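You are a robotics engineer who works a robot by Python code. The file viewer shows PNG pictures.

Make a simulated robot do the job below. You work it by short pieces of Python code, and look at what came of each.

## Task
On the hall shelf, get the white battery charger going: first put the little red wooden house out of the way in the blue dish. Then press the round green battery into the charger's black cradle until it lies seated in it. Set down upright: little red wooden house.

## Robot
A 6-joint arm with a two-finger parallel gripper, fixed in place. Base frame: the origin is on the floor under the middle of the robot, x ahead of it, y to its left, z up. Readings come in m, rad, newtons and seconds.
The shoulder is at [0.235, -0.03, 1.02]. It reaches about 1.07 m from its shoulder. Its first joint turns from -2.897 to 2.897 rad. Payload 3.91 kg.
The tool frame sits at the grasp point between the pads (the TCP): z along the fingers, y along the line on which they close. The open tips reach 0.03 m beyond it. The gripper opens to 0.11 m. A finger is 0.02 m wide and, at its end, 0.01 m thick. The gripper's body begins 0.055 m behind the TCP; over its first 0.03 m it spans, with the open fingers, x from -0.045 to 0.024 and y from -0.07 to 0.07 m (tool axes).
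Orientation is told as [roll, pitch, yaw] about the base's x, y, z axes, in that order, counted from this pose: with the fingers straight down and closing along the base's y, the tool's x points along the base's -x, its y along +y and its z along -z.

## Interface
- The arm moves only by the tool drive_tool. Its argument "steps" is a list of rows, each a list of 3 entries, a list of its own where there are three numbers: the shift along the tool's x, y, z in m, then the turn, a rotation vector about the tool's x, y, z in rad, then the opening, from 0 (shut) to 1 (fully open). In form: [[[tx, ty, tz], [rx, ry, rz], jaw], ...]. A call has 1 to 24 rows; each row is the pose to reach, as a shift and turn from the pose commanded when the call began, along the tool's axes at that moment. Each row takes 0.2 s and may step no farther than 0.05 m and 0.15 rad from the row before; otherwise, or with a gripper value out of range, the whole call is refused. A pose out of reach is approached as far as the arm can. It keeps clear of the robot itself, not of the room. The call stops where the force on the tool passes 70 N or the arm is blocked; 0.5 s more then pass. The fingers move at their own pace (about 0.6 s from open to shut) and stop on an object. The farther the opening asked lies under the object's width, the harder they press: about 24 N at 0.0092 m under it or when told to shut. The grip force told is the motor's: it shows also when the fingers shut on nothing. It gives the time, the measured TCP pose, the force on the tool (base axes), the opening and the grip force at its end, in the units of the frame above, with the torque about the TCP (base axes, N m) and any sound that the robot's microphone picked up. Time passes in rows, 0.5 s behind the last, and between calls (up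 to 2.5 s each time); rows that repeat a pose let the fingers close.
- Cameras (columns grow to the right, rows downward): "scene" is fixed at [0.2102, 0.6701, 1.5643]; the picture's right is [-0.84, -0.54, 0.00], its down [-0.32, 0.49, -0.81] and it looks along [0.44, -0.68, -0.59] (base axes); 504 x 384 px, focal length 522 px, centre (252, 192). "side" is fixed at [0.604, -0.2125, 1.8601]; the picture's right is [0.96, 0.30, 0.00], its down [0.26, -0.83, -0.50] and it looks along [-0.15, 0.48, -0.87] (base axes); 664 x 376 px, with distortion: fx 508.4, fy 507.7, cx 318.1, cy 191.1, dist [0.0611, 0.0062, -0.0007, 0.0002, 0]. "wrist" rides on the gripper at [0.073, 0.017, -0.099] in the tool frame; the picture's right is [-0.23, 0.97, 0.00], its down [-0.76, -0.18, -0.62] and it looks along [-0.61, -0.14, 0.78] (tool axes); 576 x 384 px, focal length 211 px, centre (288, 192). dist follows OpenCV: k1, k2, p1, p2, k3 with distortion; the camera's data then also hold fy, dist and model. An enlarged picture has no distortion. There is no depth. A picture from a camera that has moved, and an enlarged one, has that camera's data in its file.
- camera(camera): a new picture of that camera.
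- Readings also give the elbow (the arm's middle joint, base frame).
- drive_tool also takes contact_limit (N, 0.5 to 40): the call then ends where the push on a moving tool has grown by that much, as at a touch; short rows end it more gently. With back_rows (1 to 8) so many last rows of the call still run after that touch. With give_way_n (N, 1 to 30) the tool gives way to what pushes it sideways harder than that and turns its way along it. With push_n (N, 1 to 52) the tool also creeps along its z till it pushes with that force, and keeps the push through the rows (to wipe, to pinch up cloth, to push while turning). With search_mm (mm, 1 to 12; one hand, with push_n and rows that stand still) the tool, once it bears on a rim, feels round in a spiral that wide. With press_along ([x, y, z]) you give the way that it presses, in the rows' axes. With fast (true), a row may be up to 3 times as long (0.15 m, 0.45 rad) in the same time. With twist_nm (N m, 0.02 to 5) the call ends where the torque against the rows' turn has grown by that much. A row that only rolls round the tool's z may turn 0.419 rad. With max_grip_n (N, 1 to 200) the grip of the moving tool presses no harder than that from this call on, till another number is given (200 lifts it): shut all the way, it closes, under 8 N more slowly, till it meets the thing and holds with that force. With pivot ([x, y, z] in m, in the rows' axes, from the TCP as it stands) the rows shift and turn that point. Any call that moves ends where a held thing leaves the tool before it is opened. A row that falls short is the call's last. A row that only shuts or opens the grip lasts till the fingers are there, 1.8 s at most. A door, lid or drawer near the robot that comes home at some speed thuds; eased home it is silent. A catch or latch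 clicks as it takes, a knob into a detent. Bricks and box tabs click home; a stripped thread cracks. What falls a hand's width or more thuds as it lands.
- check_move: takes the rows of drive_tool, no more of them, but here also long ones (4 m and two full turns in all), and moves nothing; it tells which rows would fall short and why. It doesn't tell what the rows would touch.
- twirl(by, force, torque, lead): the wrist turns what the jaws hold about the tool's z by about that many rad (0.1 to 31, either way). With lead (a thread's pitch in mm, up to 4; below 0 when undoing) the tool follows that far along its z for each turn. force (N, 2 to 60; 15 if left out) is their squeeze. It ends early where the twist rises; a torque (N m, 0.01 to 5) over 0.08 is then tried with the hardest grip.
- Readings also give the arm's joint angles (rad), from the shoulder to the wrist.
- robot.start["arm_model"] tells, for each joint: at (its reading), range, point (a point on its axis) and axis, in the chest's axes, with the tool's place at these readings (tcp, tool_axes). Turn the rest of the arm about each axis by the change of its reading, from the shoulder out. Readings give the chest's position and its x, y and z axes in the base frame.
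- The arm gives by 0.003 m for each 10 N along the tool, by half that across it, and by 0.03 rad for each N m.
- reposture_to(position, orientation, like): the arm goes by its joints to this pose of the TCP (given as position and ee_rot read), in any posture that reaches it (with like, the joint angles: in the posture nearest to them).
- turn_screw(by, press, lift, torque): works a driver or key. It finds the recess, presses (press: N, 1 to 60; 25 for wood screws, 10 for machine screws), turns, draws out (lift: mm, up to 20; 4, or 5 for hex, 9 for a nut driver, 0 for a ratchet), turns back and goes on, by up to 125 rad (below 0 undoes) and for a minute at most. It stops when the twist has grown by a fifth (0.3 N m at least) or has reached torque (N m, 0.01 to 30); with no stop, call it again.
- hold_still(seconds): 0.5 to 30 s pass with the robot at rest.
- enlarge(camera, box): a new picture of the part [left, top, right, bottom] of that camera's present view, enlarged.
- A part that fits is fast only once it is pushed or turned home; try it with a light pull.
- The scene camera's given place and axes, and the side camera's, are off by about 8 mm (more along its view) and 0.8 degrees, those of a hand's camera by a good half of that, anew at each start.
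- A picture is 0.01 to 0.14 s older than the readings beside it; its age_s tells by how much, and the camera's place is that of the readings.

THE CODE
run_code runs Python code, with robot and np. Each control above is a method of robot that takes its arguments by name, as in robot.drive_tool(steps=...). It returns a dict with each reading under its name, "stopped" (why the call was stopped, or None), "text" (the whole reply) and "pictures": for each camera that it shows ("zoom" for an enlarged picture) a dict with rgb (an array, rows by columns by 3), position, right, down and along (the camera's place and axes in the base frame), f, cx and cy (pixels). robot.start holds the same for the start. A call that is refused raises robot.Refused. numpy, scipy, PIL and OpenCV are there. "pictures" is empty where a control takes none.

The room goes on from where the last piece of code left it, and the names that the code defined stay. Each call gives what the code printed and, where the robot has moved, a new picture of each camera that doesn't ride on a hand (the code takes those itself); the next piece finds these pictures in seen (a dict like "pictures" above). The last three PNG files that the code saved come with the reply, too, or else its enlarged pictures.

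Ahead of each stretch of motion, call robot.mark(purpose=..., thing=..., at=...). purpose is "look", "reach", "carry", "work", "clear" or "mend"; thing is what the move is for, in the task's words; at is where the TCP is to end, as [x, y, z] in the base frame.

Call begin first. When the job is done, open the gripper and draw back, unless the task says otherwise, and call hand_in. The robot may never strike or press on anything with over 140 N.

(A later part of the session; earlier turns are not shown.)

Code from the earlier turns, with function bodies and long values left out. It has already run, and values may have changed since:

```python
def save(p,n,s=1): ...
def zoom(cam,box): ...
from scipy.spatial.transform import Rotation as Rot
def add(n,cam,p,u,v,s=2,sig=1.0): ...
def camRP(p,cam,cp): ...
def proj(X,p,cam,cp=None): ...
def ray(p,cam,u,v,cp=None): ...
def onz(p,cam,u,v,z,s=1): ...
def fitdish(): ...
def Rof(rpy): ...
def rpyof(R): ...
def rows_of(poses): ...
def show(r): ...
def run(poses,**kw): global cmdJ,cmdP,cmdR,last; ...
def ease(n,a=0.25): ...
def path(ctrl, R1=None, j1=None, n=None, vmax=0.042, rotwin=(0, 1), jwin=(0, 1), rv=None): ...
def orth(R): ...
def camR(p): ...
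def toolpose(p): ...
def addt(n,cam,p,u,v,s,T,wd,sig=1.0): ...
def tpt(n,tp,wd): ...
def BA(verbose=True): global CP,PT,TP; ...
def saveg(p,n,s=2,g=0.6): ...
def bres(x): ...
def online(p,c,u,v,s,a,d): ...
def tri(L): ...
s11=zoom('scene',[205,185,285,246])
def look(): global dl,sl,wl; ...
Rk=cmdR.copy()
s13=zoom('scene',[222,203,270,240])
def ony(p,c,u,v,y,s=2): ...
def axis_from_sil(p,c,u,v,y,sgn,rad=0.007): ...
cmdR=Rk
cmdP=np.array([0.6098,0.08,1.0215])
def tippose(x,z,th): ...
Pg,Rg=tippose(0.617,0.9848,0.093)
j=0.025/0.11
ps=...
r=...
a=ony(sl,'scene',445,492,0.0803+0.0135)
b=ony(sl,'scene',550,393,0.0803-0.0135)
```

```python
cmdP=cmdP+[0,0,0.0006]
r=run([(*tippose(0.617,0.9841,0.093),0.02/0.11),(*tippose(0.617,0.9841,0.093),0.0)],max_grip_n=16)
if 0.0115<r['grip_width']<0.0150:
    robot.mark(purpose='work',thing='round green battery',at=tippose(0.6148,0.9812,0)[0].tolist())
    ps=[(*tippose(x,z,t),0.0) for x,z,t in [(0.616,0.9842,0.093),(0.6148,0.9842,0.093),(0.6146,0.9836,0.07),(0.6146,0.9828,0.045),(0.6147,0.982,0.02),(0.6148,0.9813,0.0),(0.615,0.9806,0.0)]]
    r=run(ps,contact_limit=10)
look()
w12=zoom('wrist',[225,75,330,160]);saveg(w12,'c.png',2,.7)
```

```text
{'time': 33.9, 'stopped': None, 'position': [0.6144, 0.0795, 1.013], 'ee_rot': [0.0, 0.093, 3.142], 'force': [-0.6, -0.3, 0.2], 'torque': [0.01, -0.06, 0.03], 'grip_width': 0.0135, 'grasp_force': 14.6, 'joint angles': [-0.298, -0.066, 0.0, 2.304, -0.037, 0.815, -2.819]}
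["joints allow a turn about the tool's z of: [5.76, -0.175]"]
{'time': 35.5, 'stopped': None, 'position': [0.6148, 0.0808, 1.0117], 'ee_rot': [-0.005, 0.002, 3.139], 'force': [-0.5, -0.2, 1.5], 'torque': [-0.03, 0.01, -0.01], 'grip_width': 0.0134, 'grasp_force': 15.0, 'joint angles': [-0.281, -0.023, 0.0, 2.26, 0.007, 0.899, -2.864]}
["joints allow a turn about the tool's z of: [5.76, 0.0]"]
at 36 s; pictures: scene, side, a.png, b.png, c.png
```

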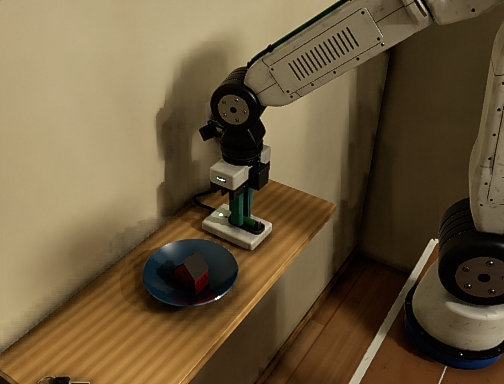

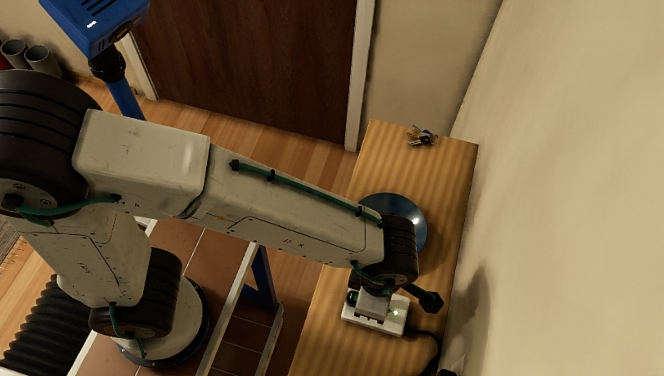

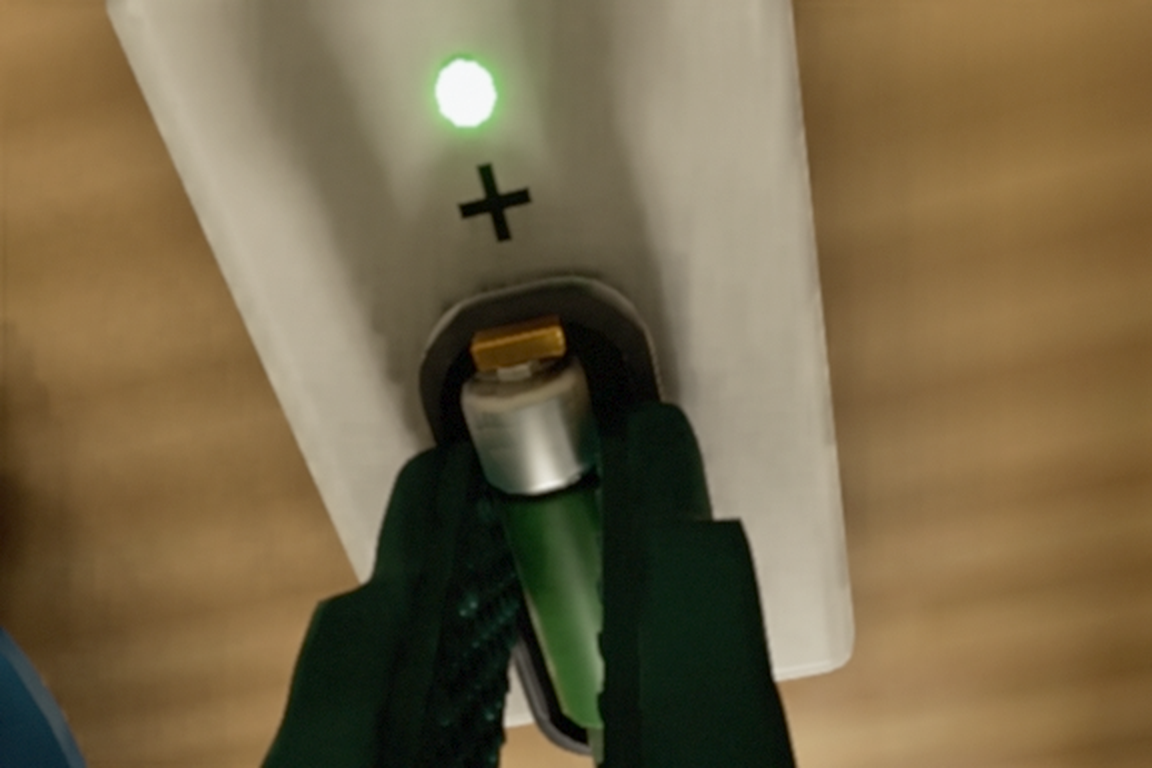

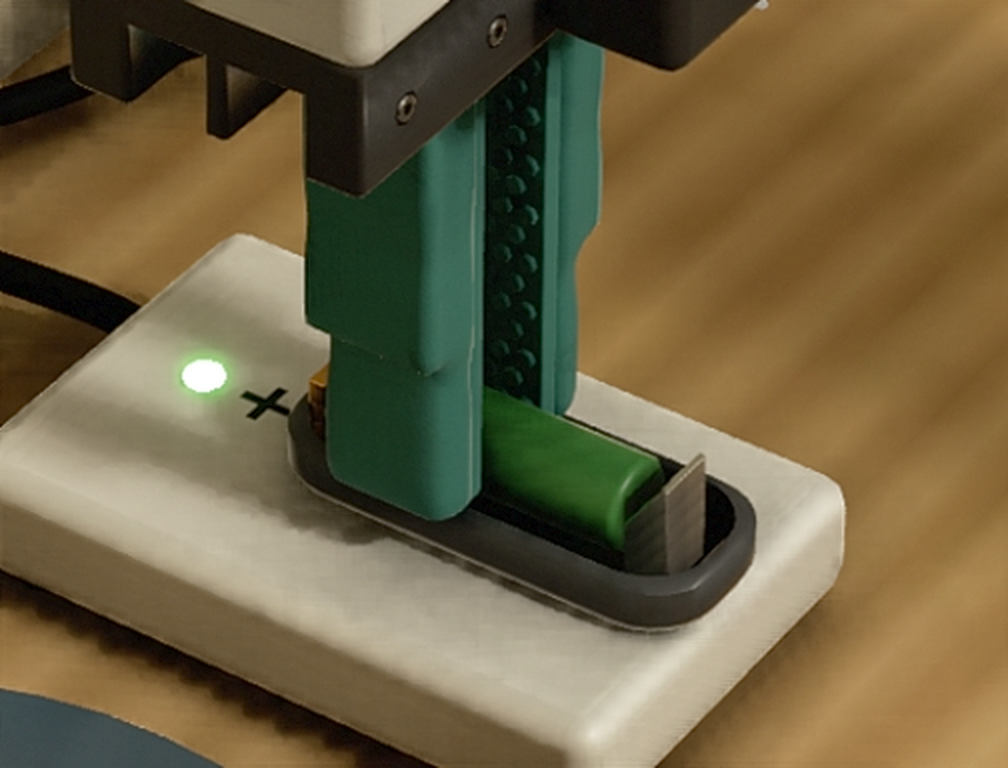

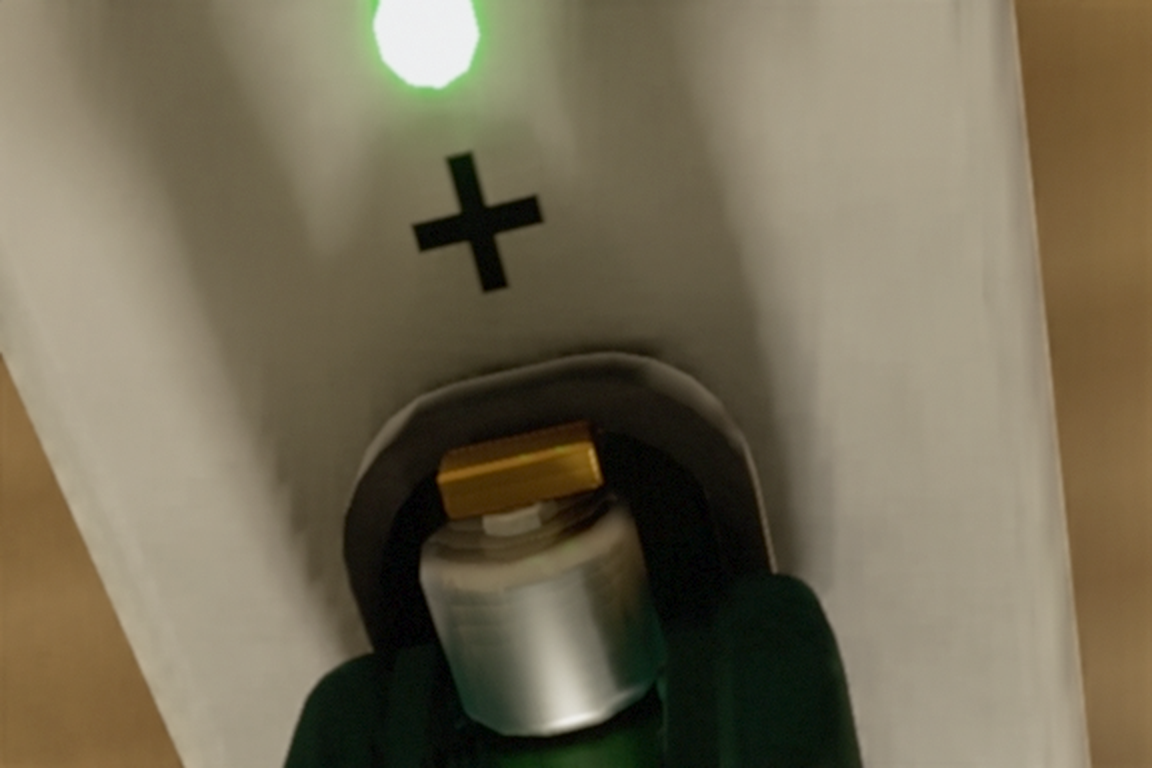

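```python
robot.mark(purpose='clear',thing='round green battery',at=[0.611,0.08,1.03])
j=0.022/0.11
ps=[(*tippose(0.615,0.9814,0),0.0),(*tippose(0.615,0.9814,0),j),(*tippose(0.615,0.987,0),j),(*tippose(0.613,0.996,0),j),(*tippose(0.611,1.0,0),j)]
r=run(ps)
look()
```

```text
{'time': 37.3, 'stopped': None, 'position': [0.6102, 0.0809, 1.0307], 'ee_rot': [-0.005, 0.004, 3.139], 'force': [0.3, 0.0, 0.2], 'torque': [0.01, -0.02, -0.03], 'grip_width': 0.0218, 'grasp_force': 0.1, 'joint angles': [-0.283, -0.058, 0.0, 2.25, 0.005, 0.946, -2.861]}
["joints allow a turn about the tool's z of: [5.76, 0.0]"]
at 37 s; pictures: scene, side, a.png, b.png, c.png
```

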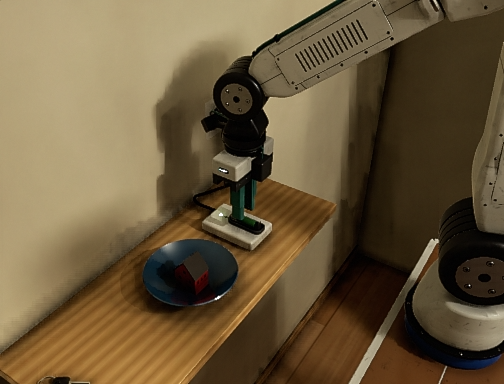

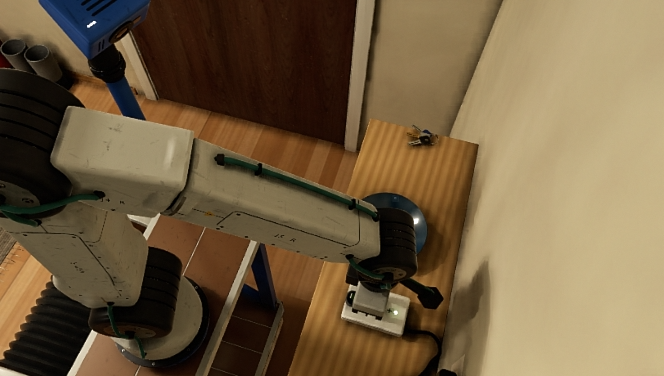

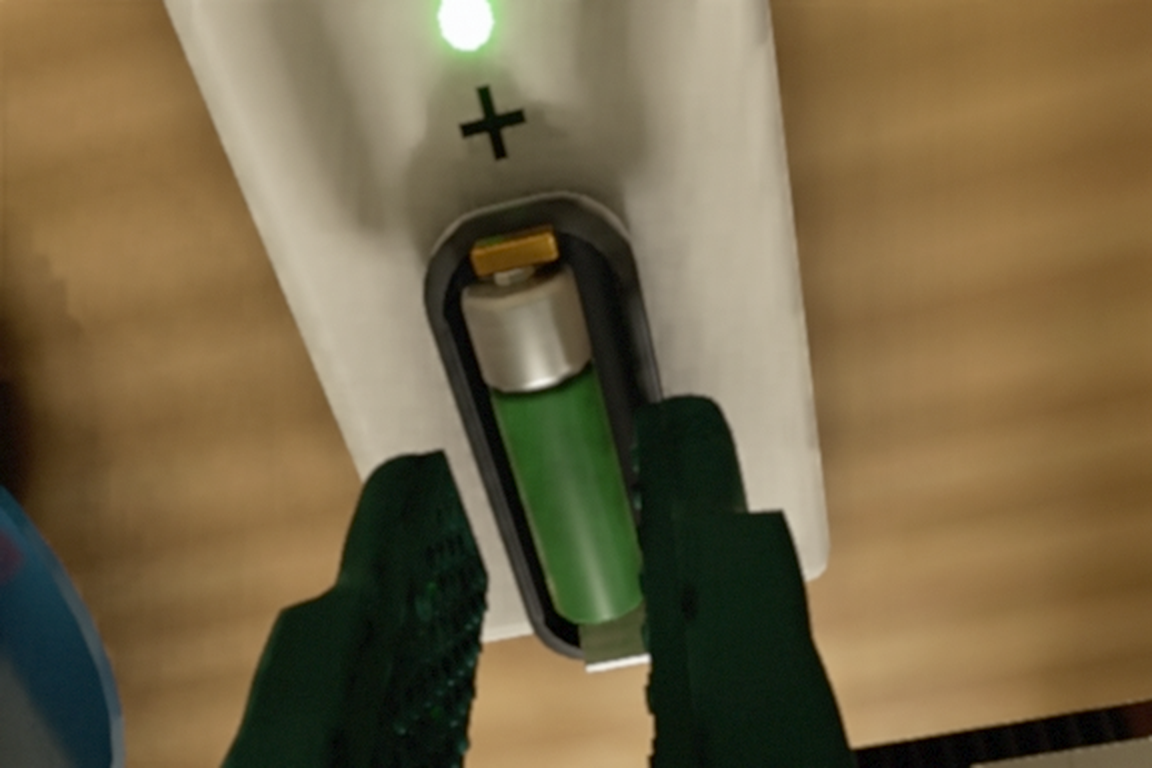

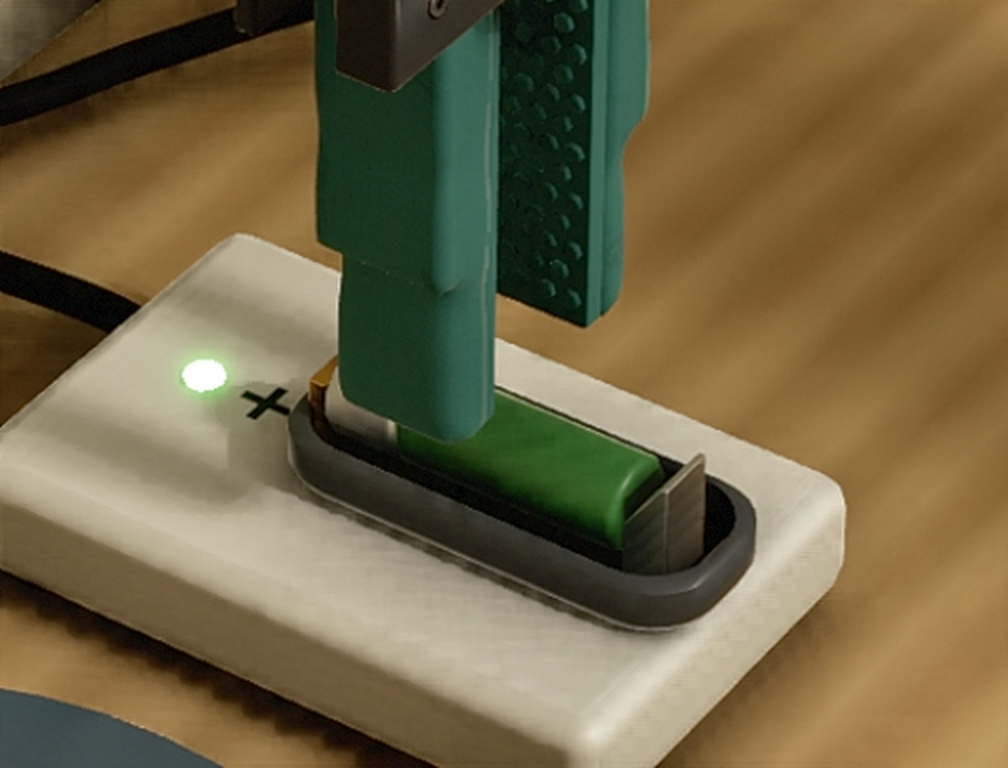

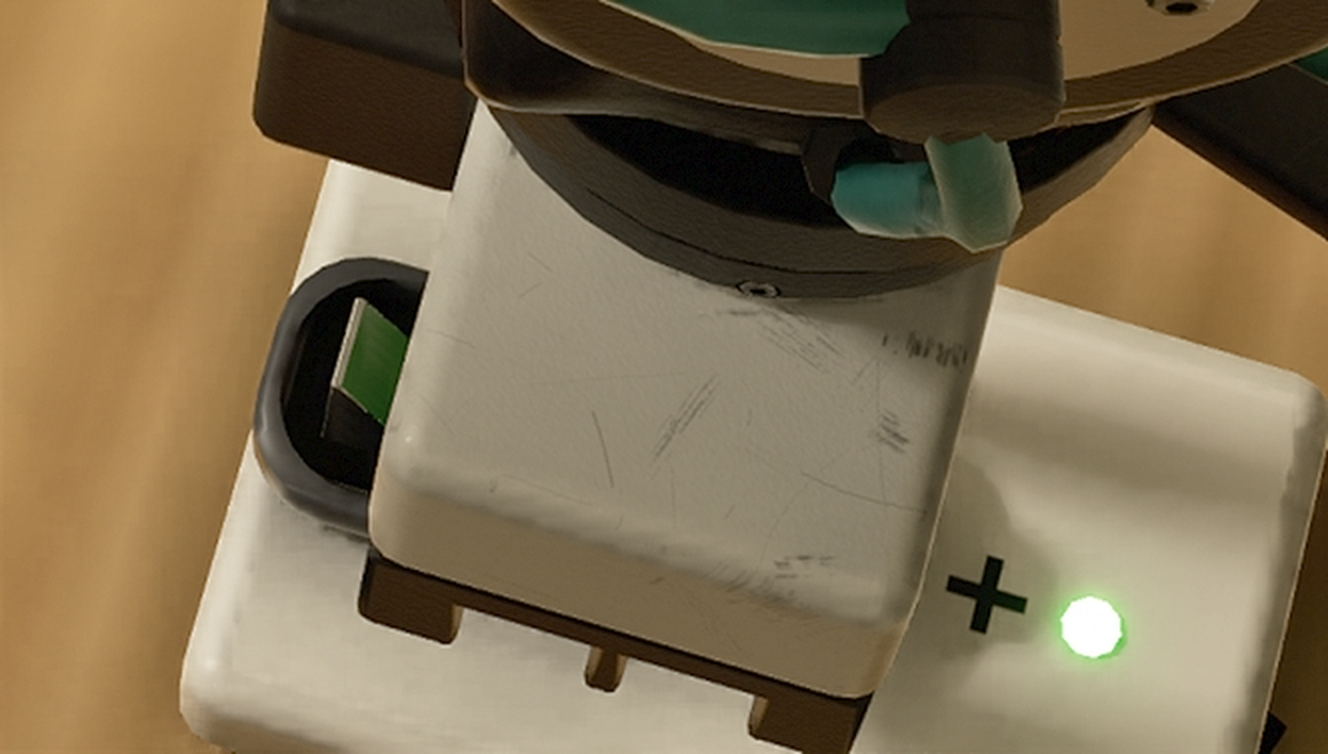

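```python
print('before',[axis_from_sil(sl,'scene',u,v,0.0803,1) for u,v in [(498,387),(570,420),(650,457)]])
robot.mark(purpose='work',thing='round green battery',at=[0.609,0.08,1.019])
r=run([(*tippose(0.610,0.999,0),0.0),(*tippose(0.609,0.997,0),0.0)])
r=run([(*tippose(0.609,z,0),0.0) for z in (0.994,0.992,0.9905,0.989,0.988,0.987,0.986)],contact_limit=9)
look()
```

```text
before [array([0.611 , 0.0803, 0.9848]), array([0.5989, 0.0803, 0.9843]), array([0.5855, 0.0803, 0.9838])]
{'time': 38.6, 'stopped': None, 'position': [0.6099, 0.0798, 1.0277], 'ee_rot': [-0.005, 0.004, 3.139], 'force': [0.0, -1.0, 0.8], 'torque': [0.0, 0.0, -0.02], 'grip_width': 0.0, 'grasp_force': 19.4, 'joint angles': [-0.284, -0.058, 0.0, 2.257, 0.005, 0.939, -2.857]}
["joints allow a turn about the tool's z of: [5.76, 0.0]"]
{'time': 40.4, 'stopped': "stopped in row 6: the force on the tool changed by as much as was asked; the commanded pose now lies on the row's line, as far along as the tool got", 'position': [0.6106, 0.0811, 1.021], 'ee_rot': [-0.005, 0.002, 3.139], 'force': [-0.1, 0.3, 1.8], 'torque': [0.01, 0.0, 0.03], 'grip_width': 0.0, 'grasp_force': 19.3, 'joint angles': [-0.284, -0.047, 0.0, 2.262, 0.005, 0.923, -2.859]}
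["joints allow a turn about the tool's z of: [5.76, 0.0]", "stopped in row 6: the force on the tool changed by as much as was asked; the commanded pose now lies on the row's line, as far along as the tool got"]
at 40 s; pictures: scene, side, a.png, b.png, c.png
```

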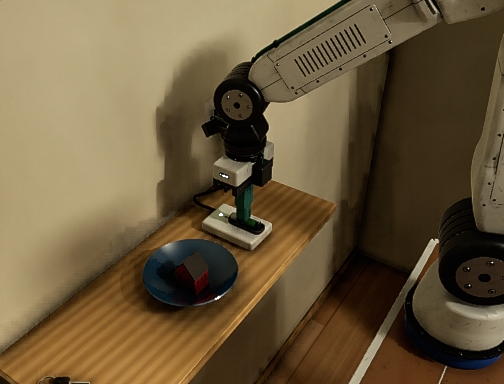

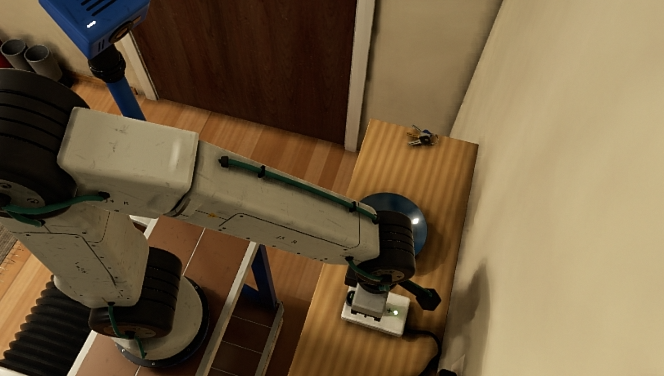

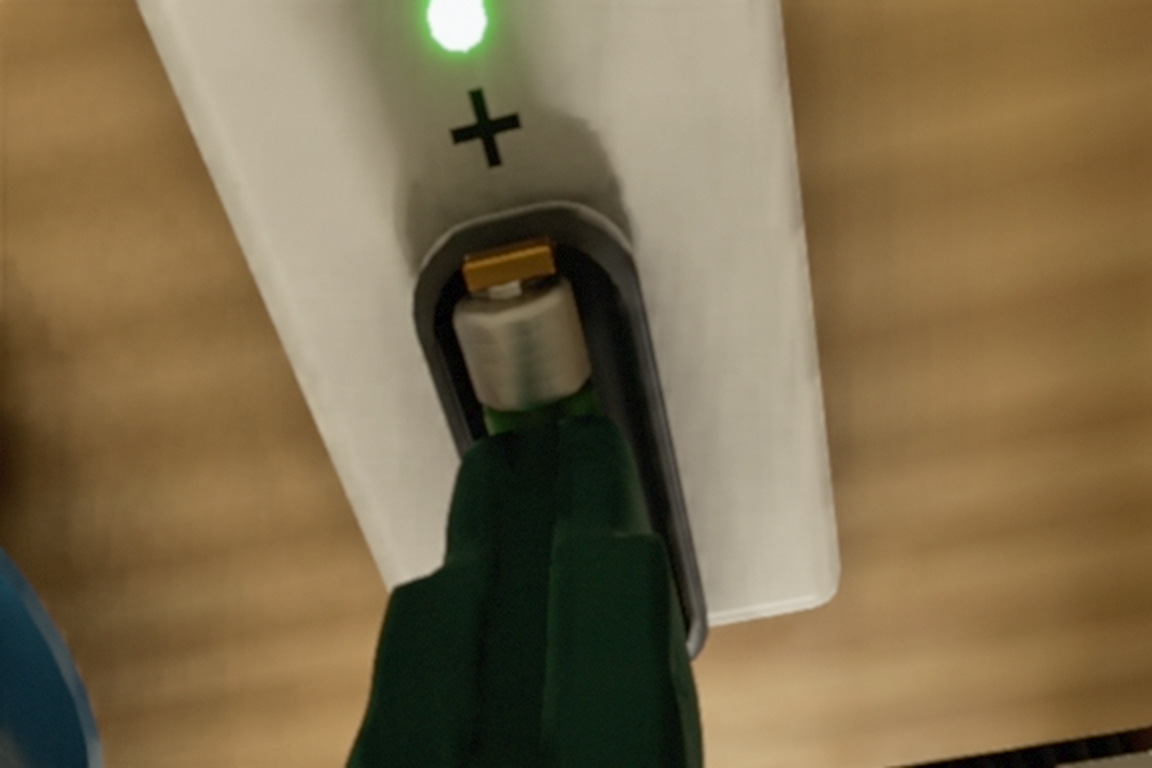

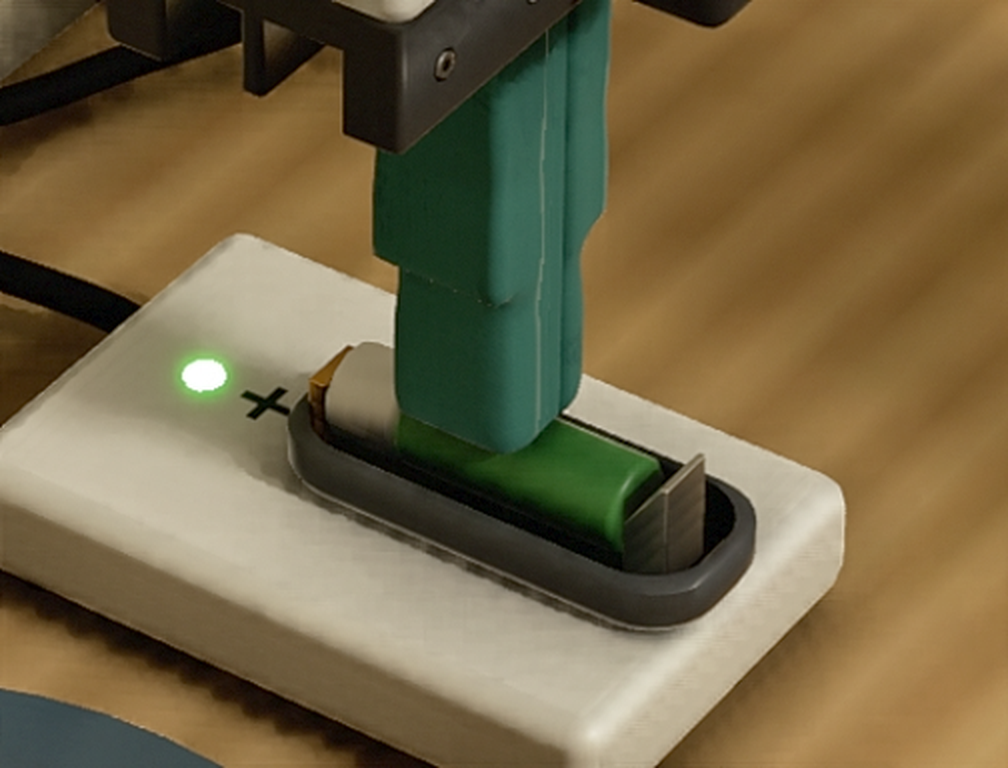

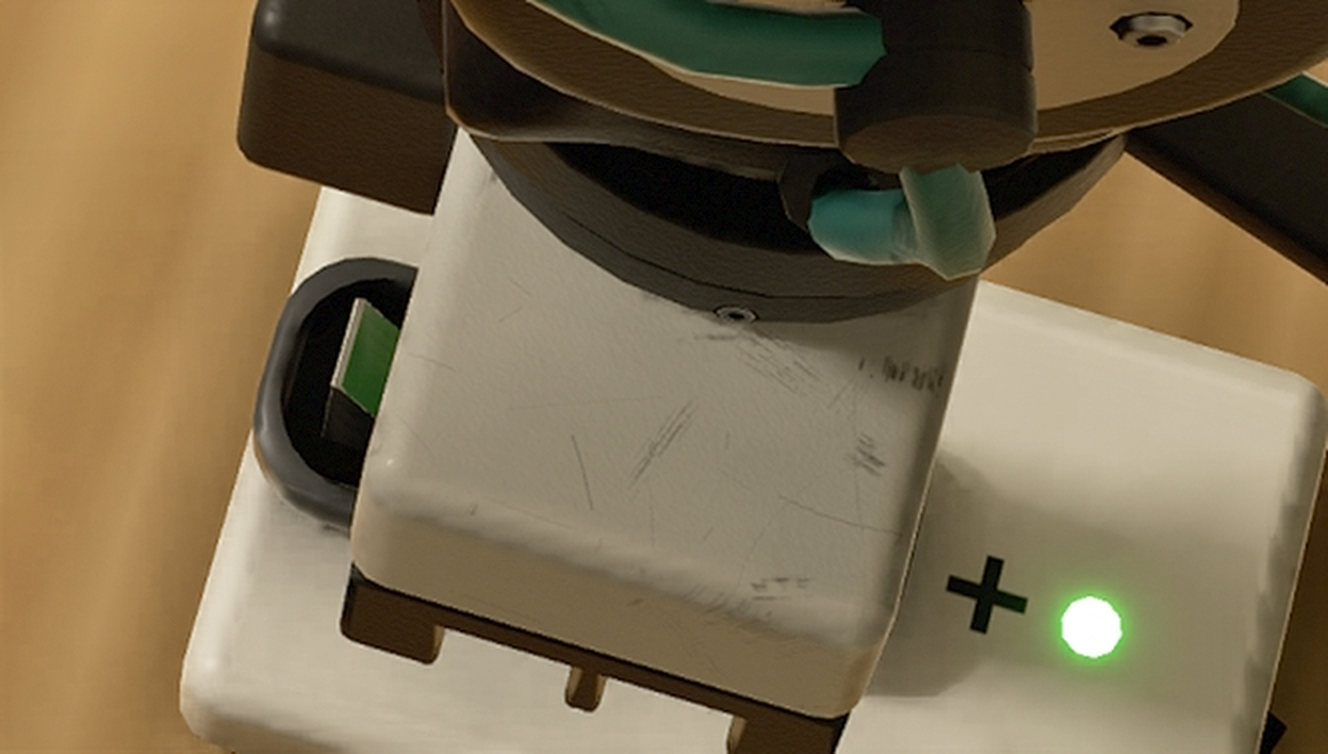

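```python
robot.mark(purpose='clear',thing='round green battery',at=[0.56,0.08,1.16])
ps=path([[cmdP[0],0.08,1.09],[0.56,0.08,1.16]],j1=1.0,n=6,jwin=(0.15,0.9))
r=run(ps)
sl=zoom('scene',[205,185,285,246]);saveg(sl,'a.png',2,.7)
saveg(zoom('scene',[130,215,260,310]),'b.png',1.5,.7)
saveg(zoom('side',[320,105,500,350]),'c.png',1.5,.8)
```

```text
{'time': 42.1, 'stopped': None, 'position': [0.5585, 0.08, 1.1589], 'ee_rot': [-0.001, 0.003, 3.142], 'force': [-0.3, 0.2, 0.1], 'torque': [-0.02, 0.01, 0.01], 'grip_width': 0.1099, 'grasp_force': 0.1, 'joint angles': [-0.328, -0.291, 0.0, 2.143, 0.002, 1.286, -2.813]}
["joints allow a turn about the tool's z of: [5.76, -0.175]"]
at 42 s; pictures: scene, side, a.png, b.png, c.png
```

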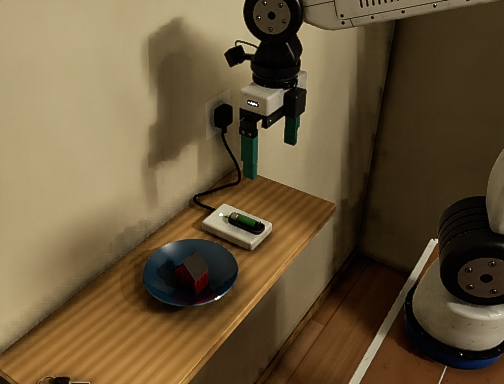

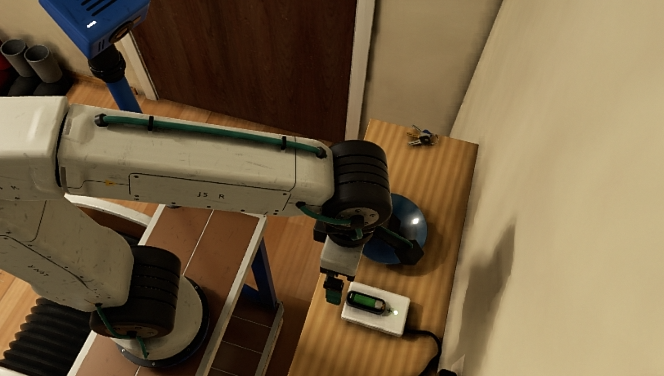

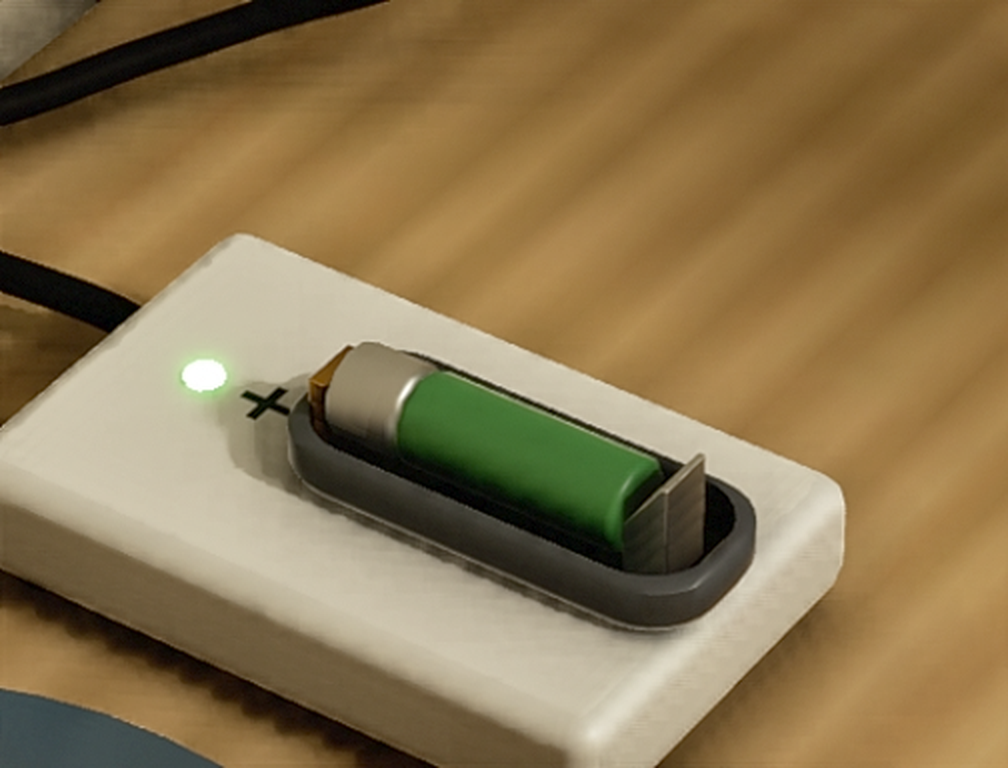

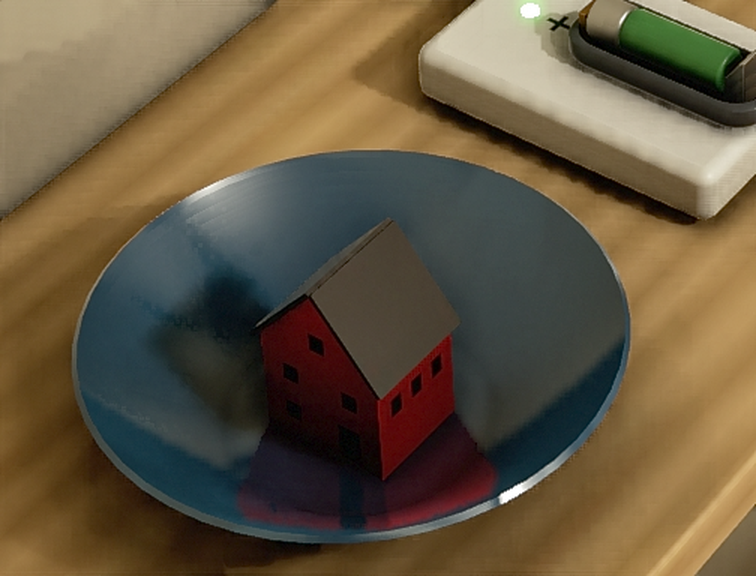

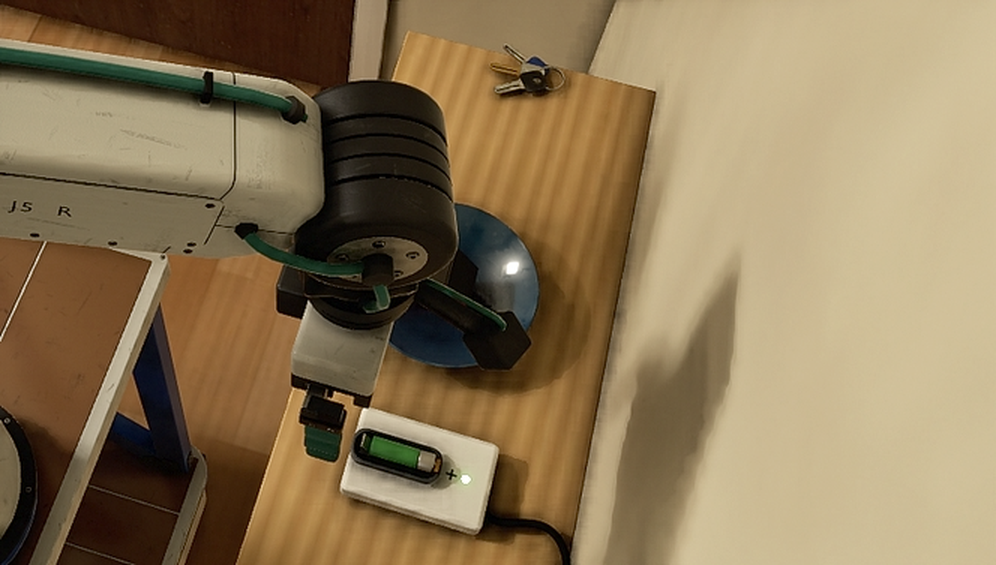

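Request:
hand_in()

```text
Handed in.
```

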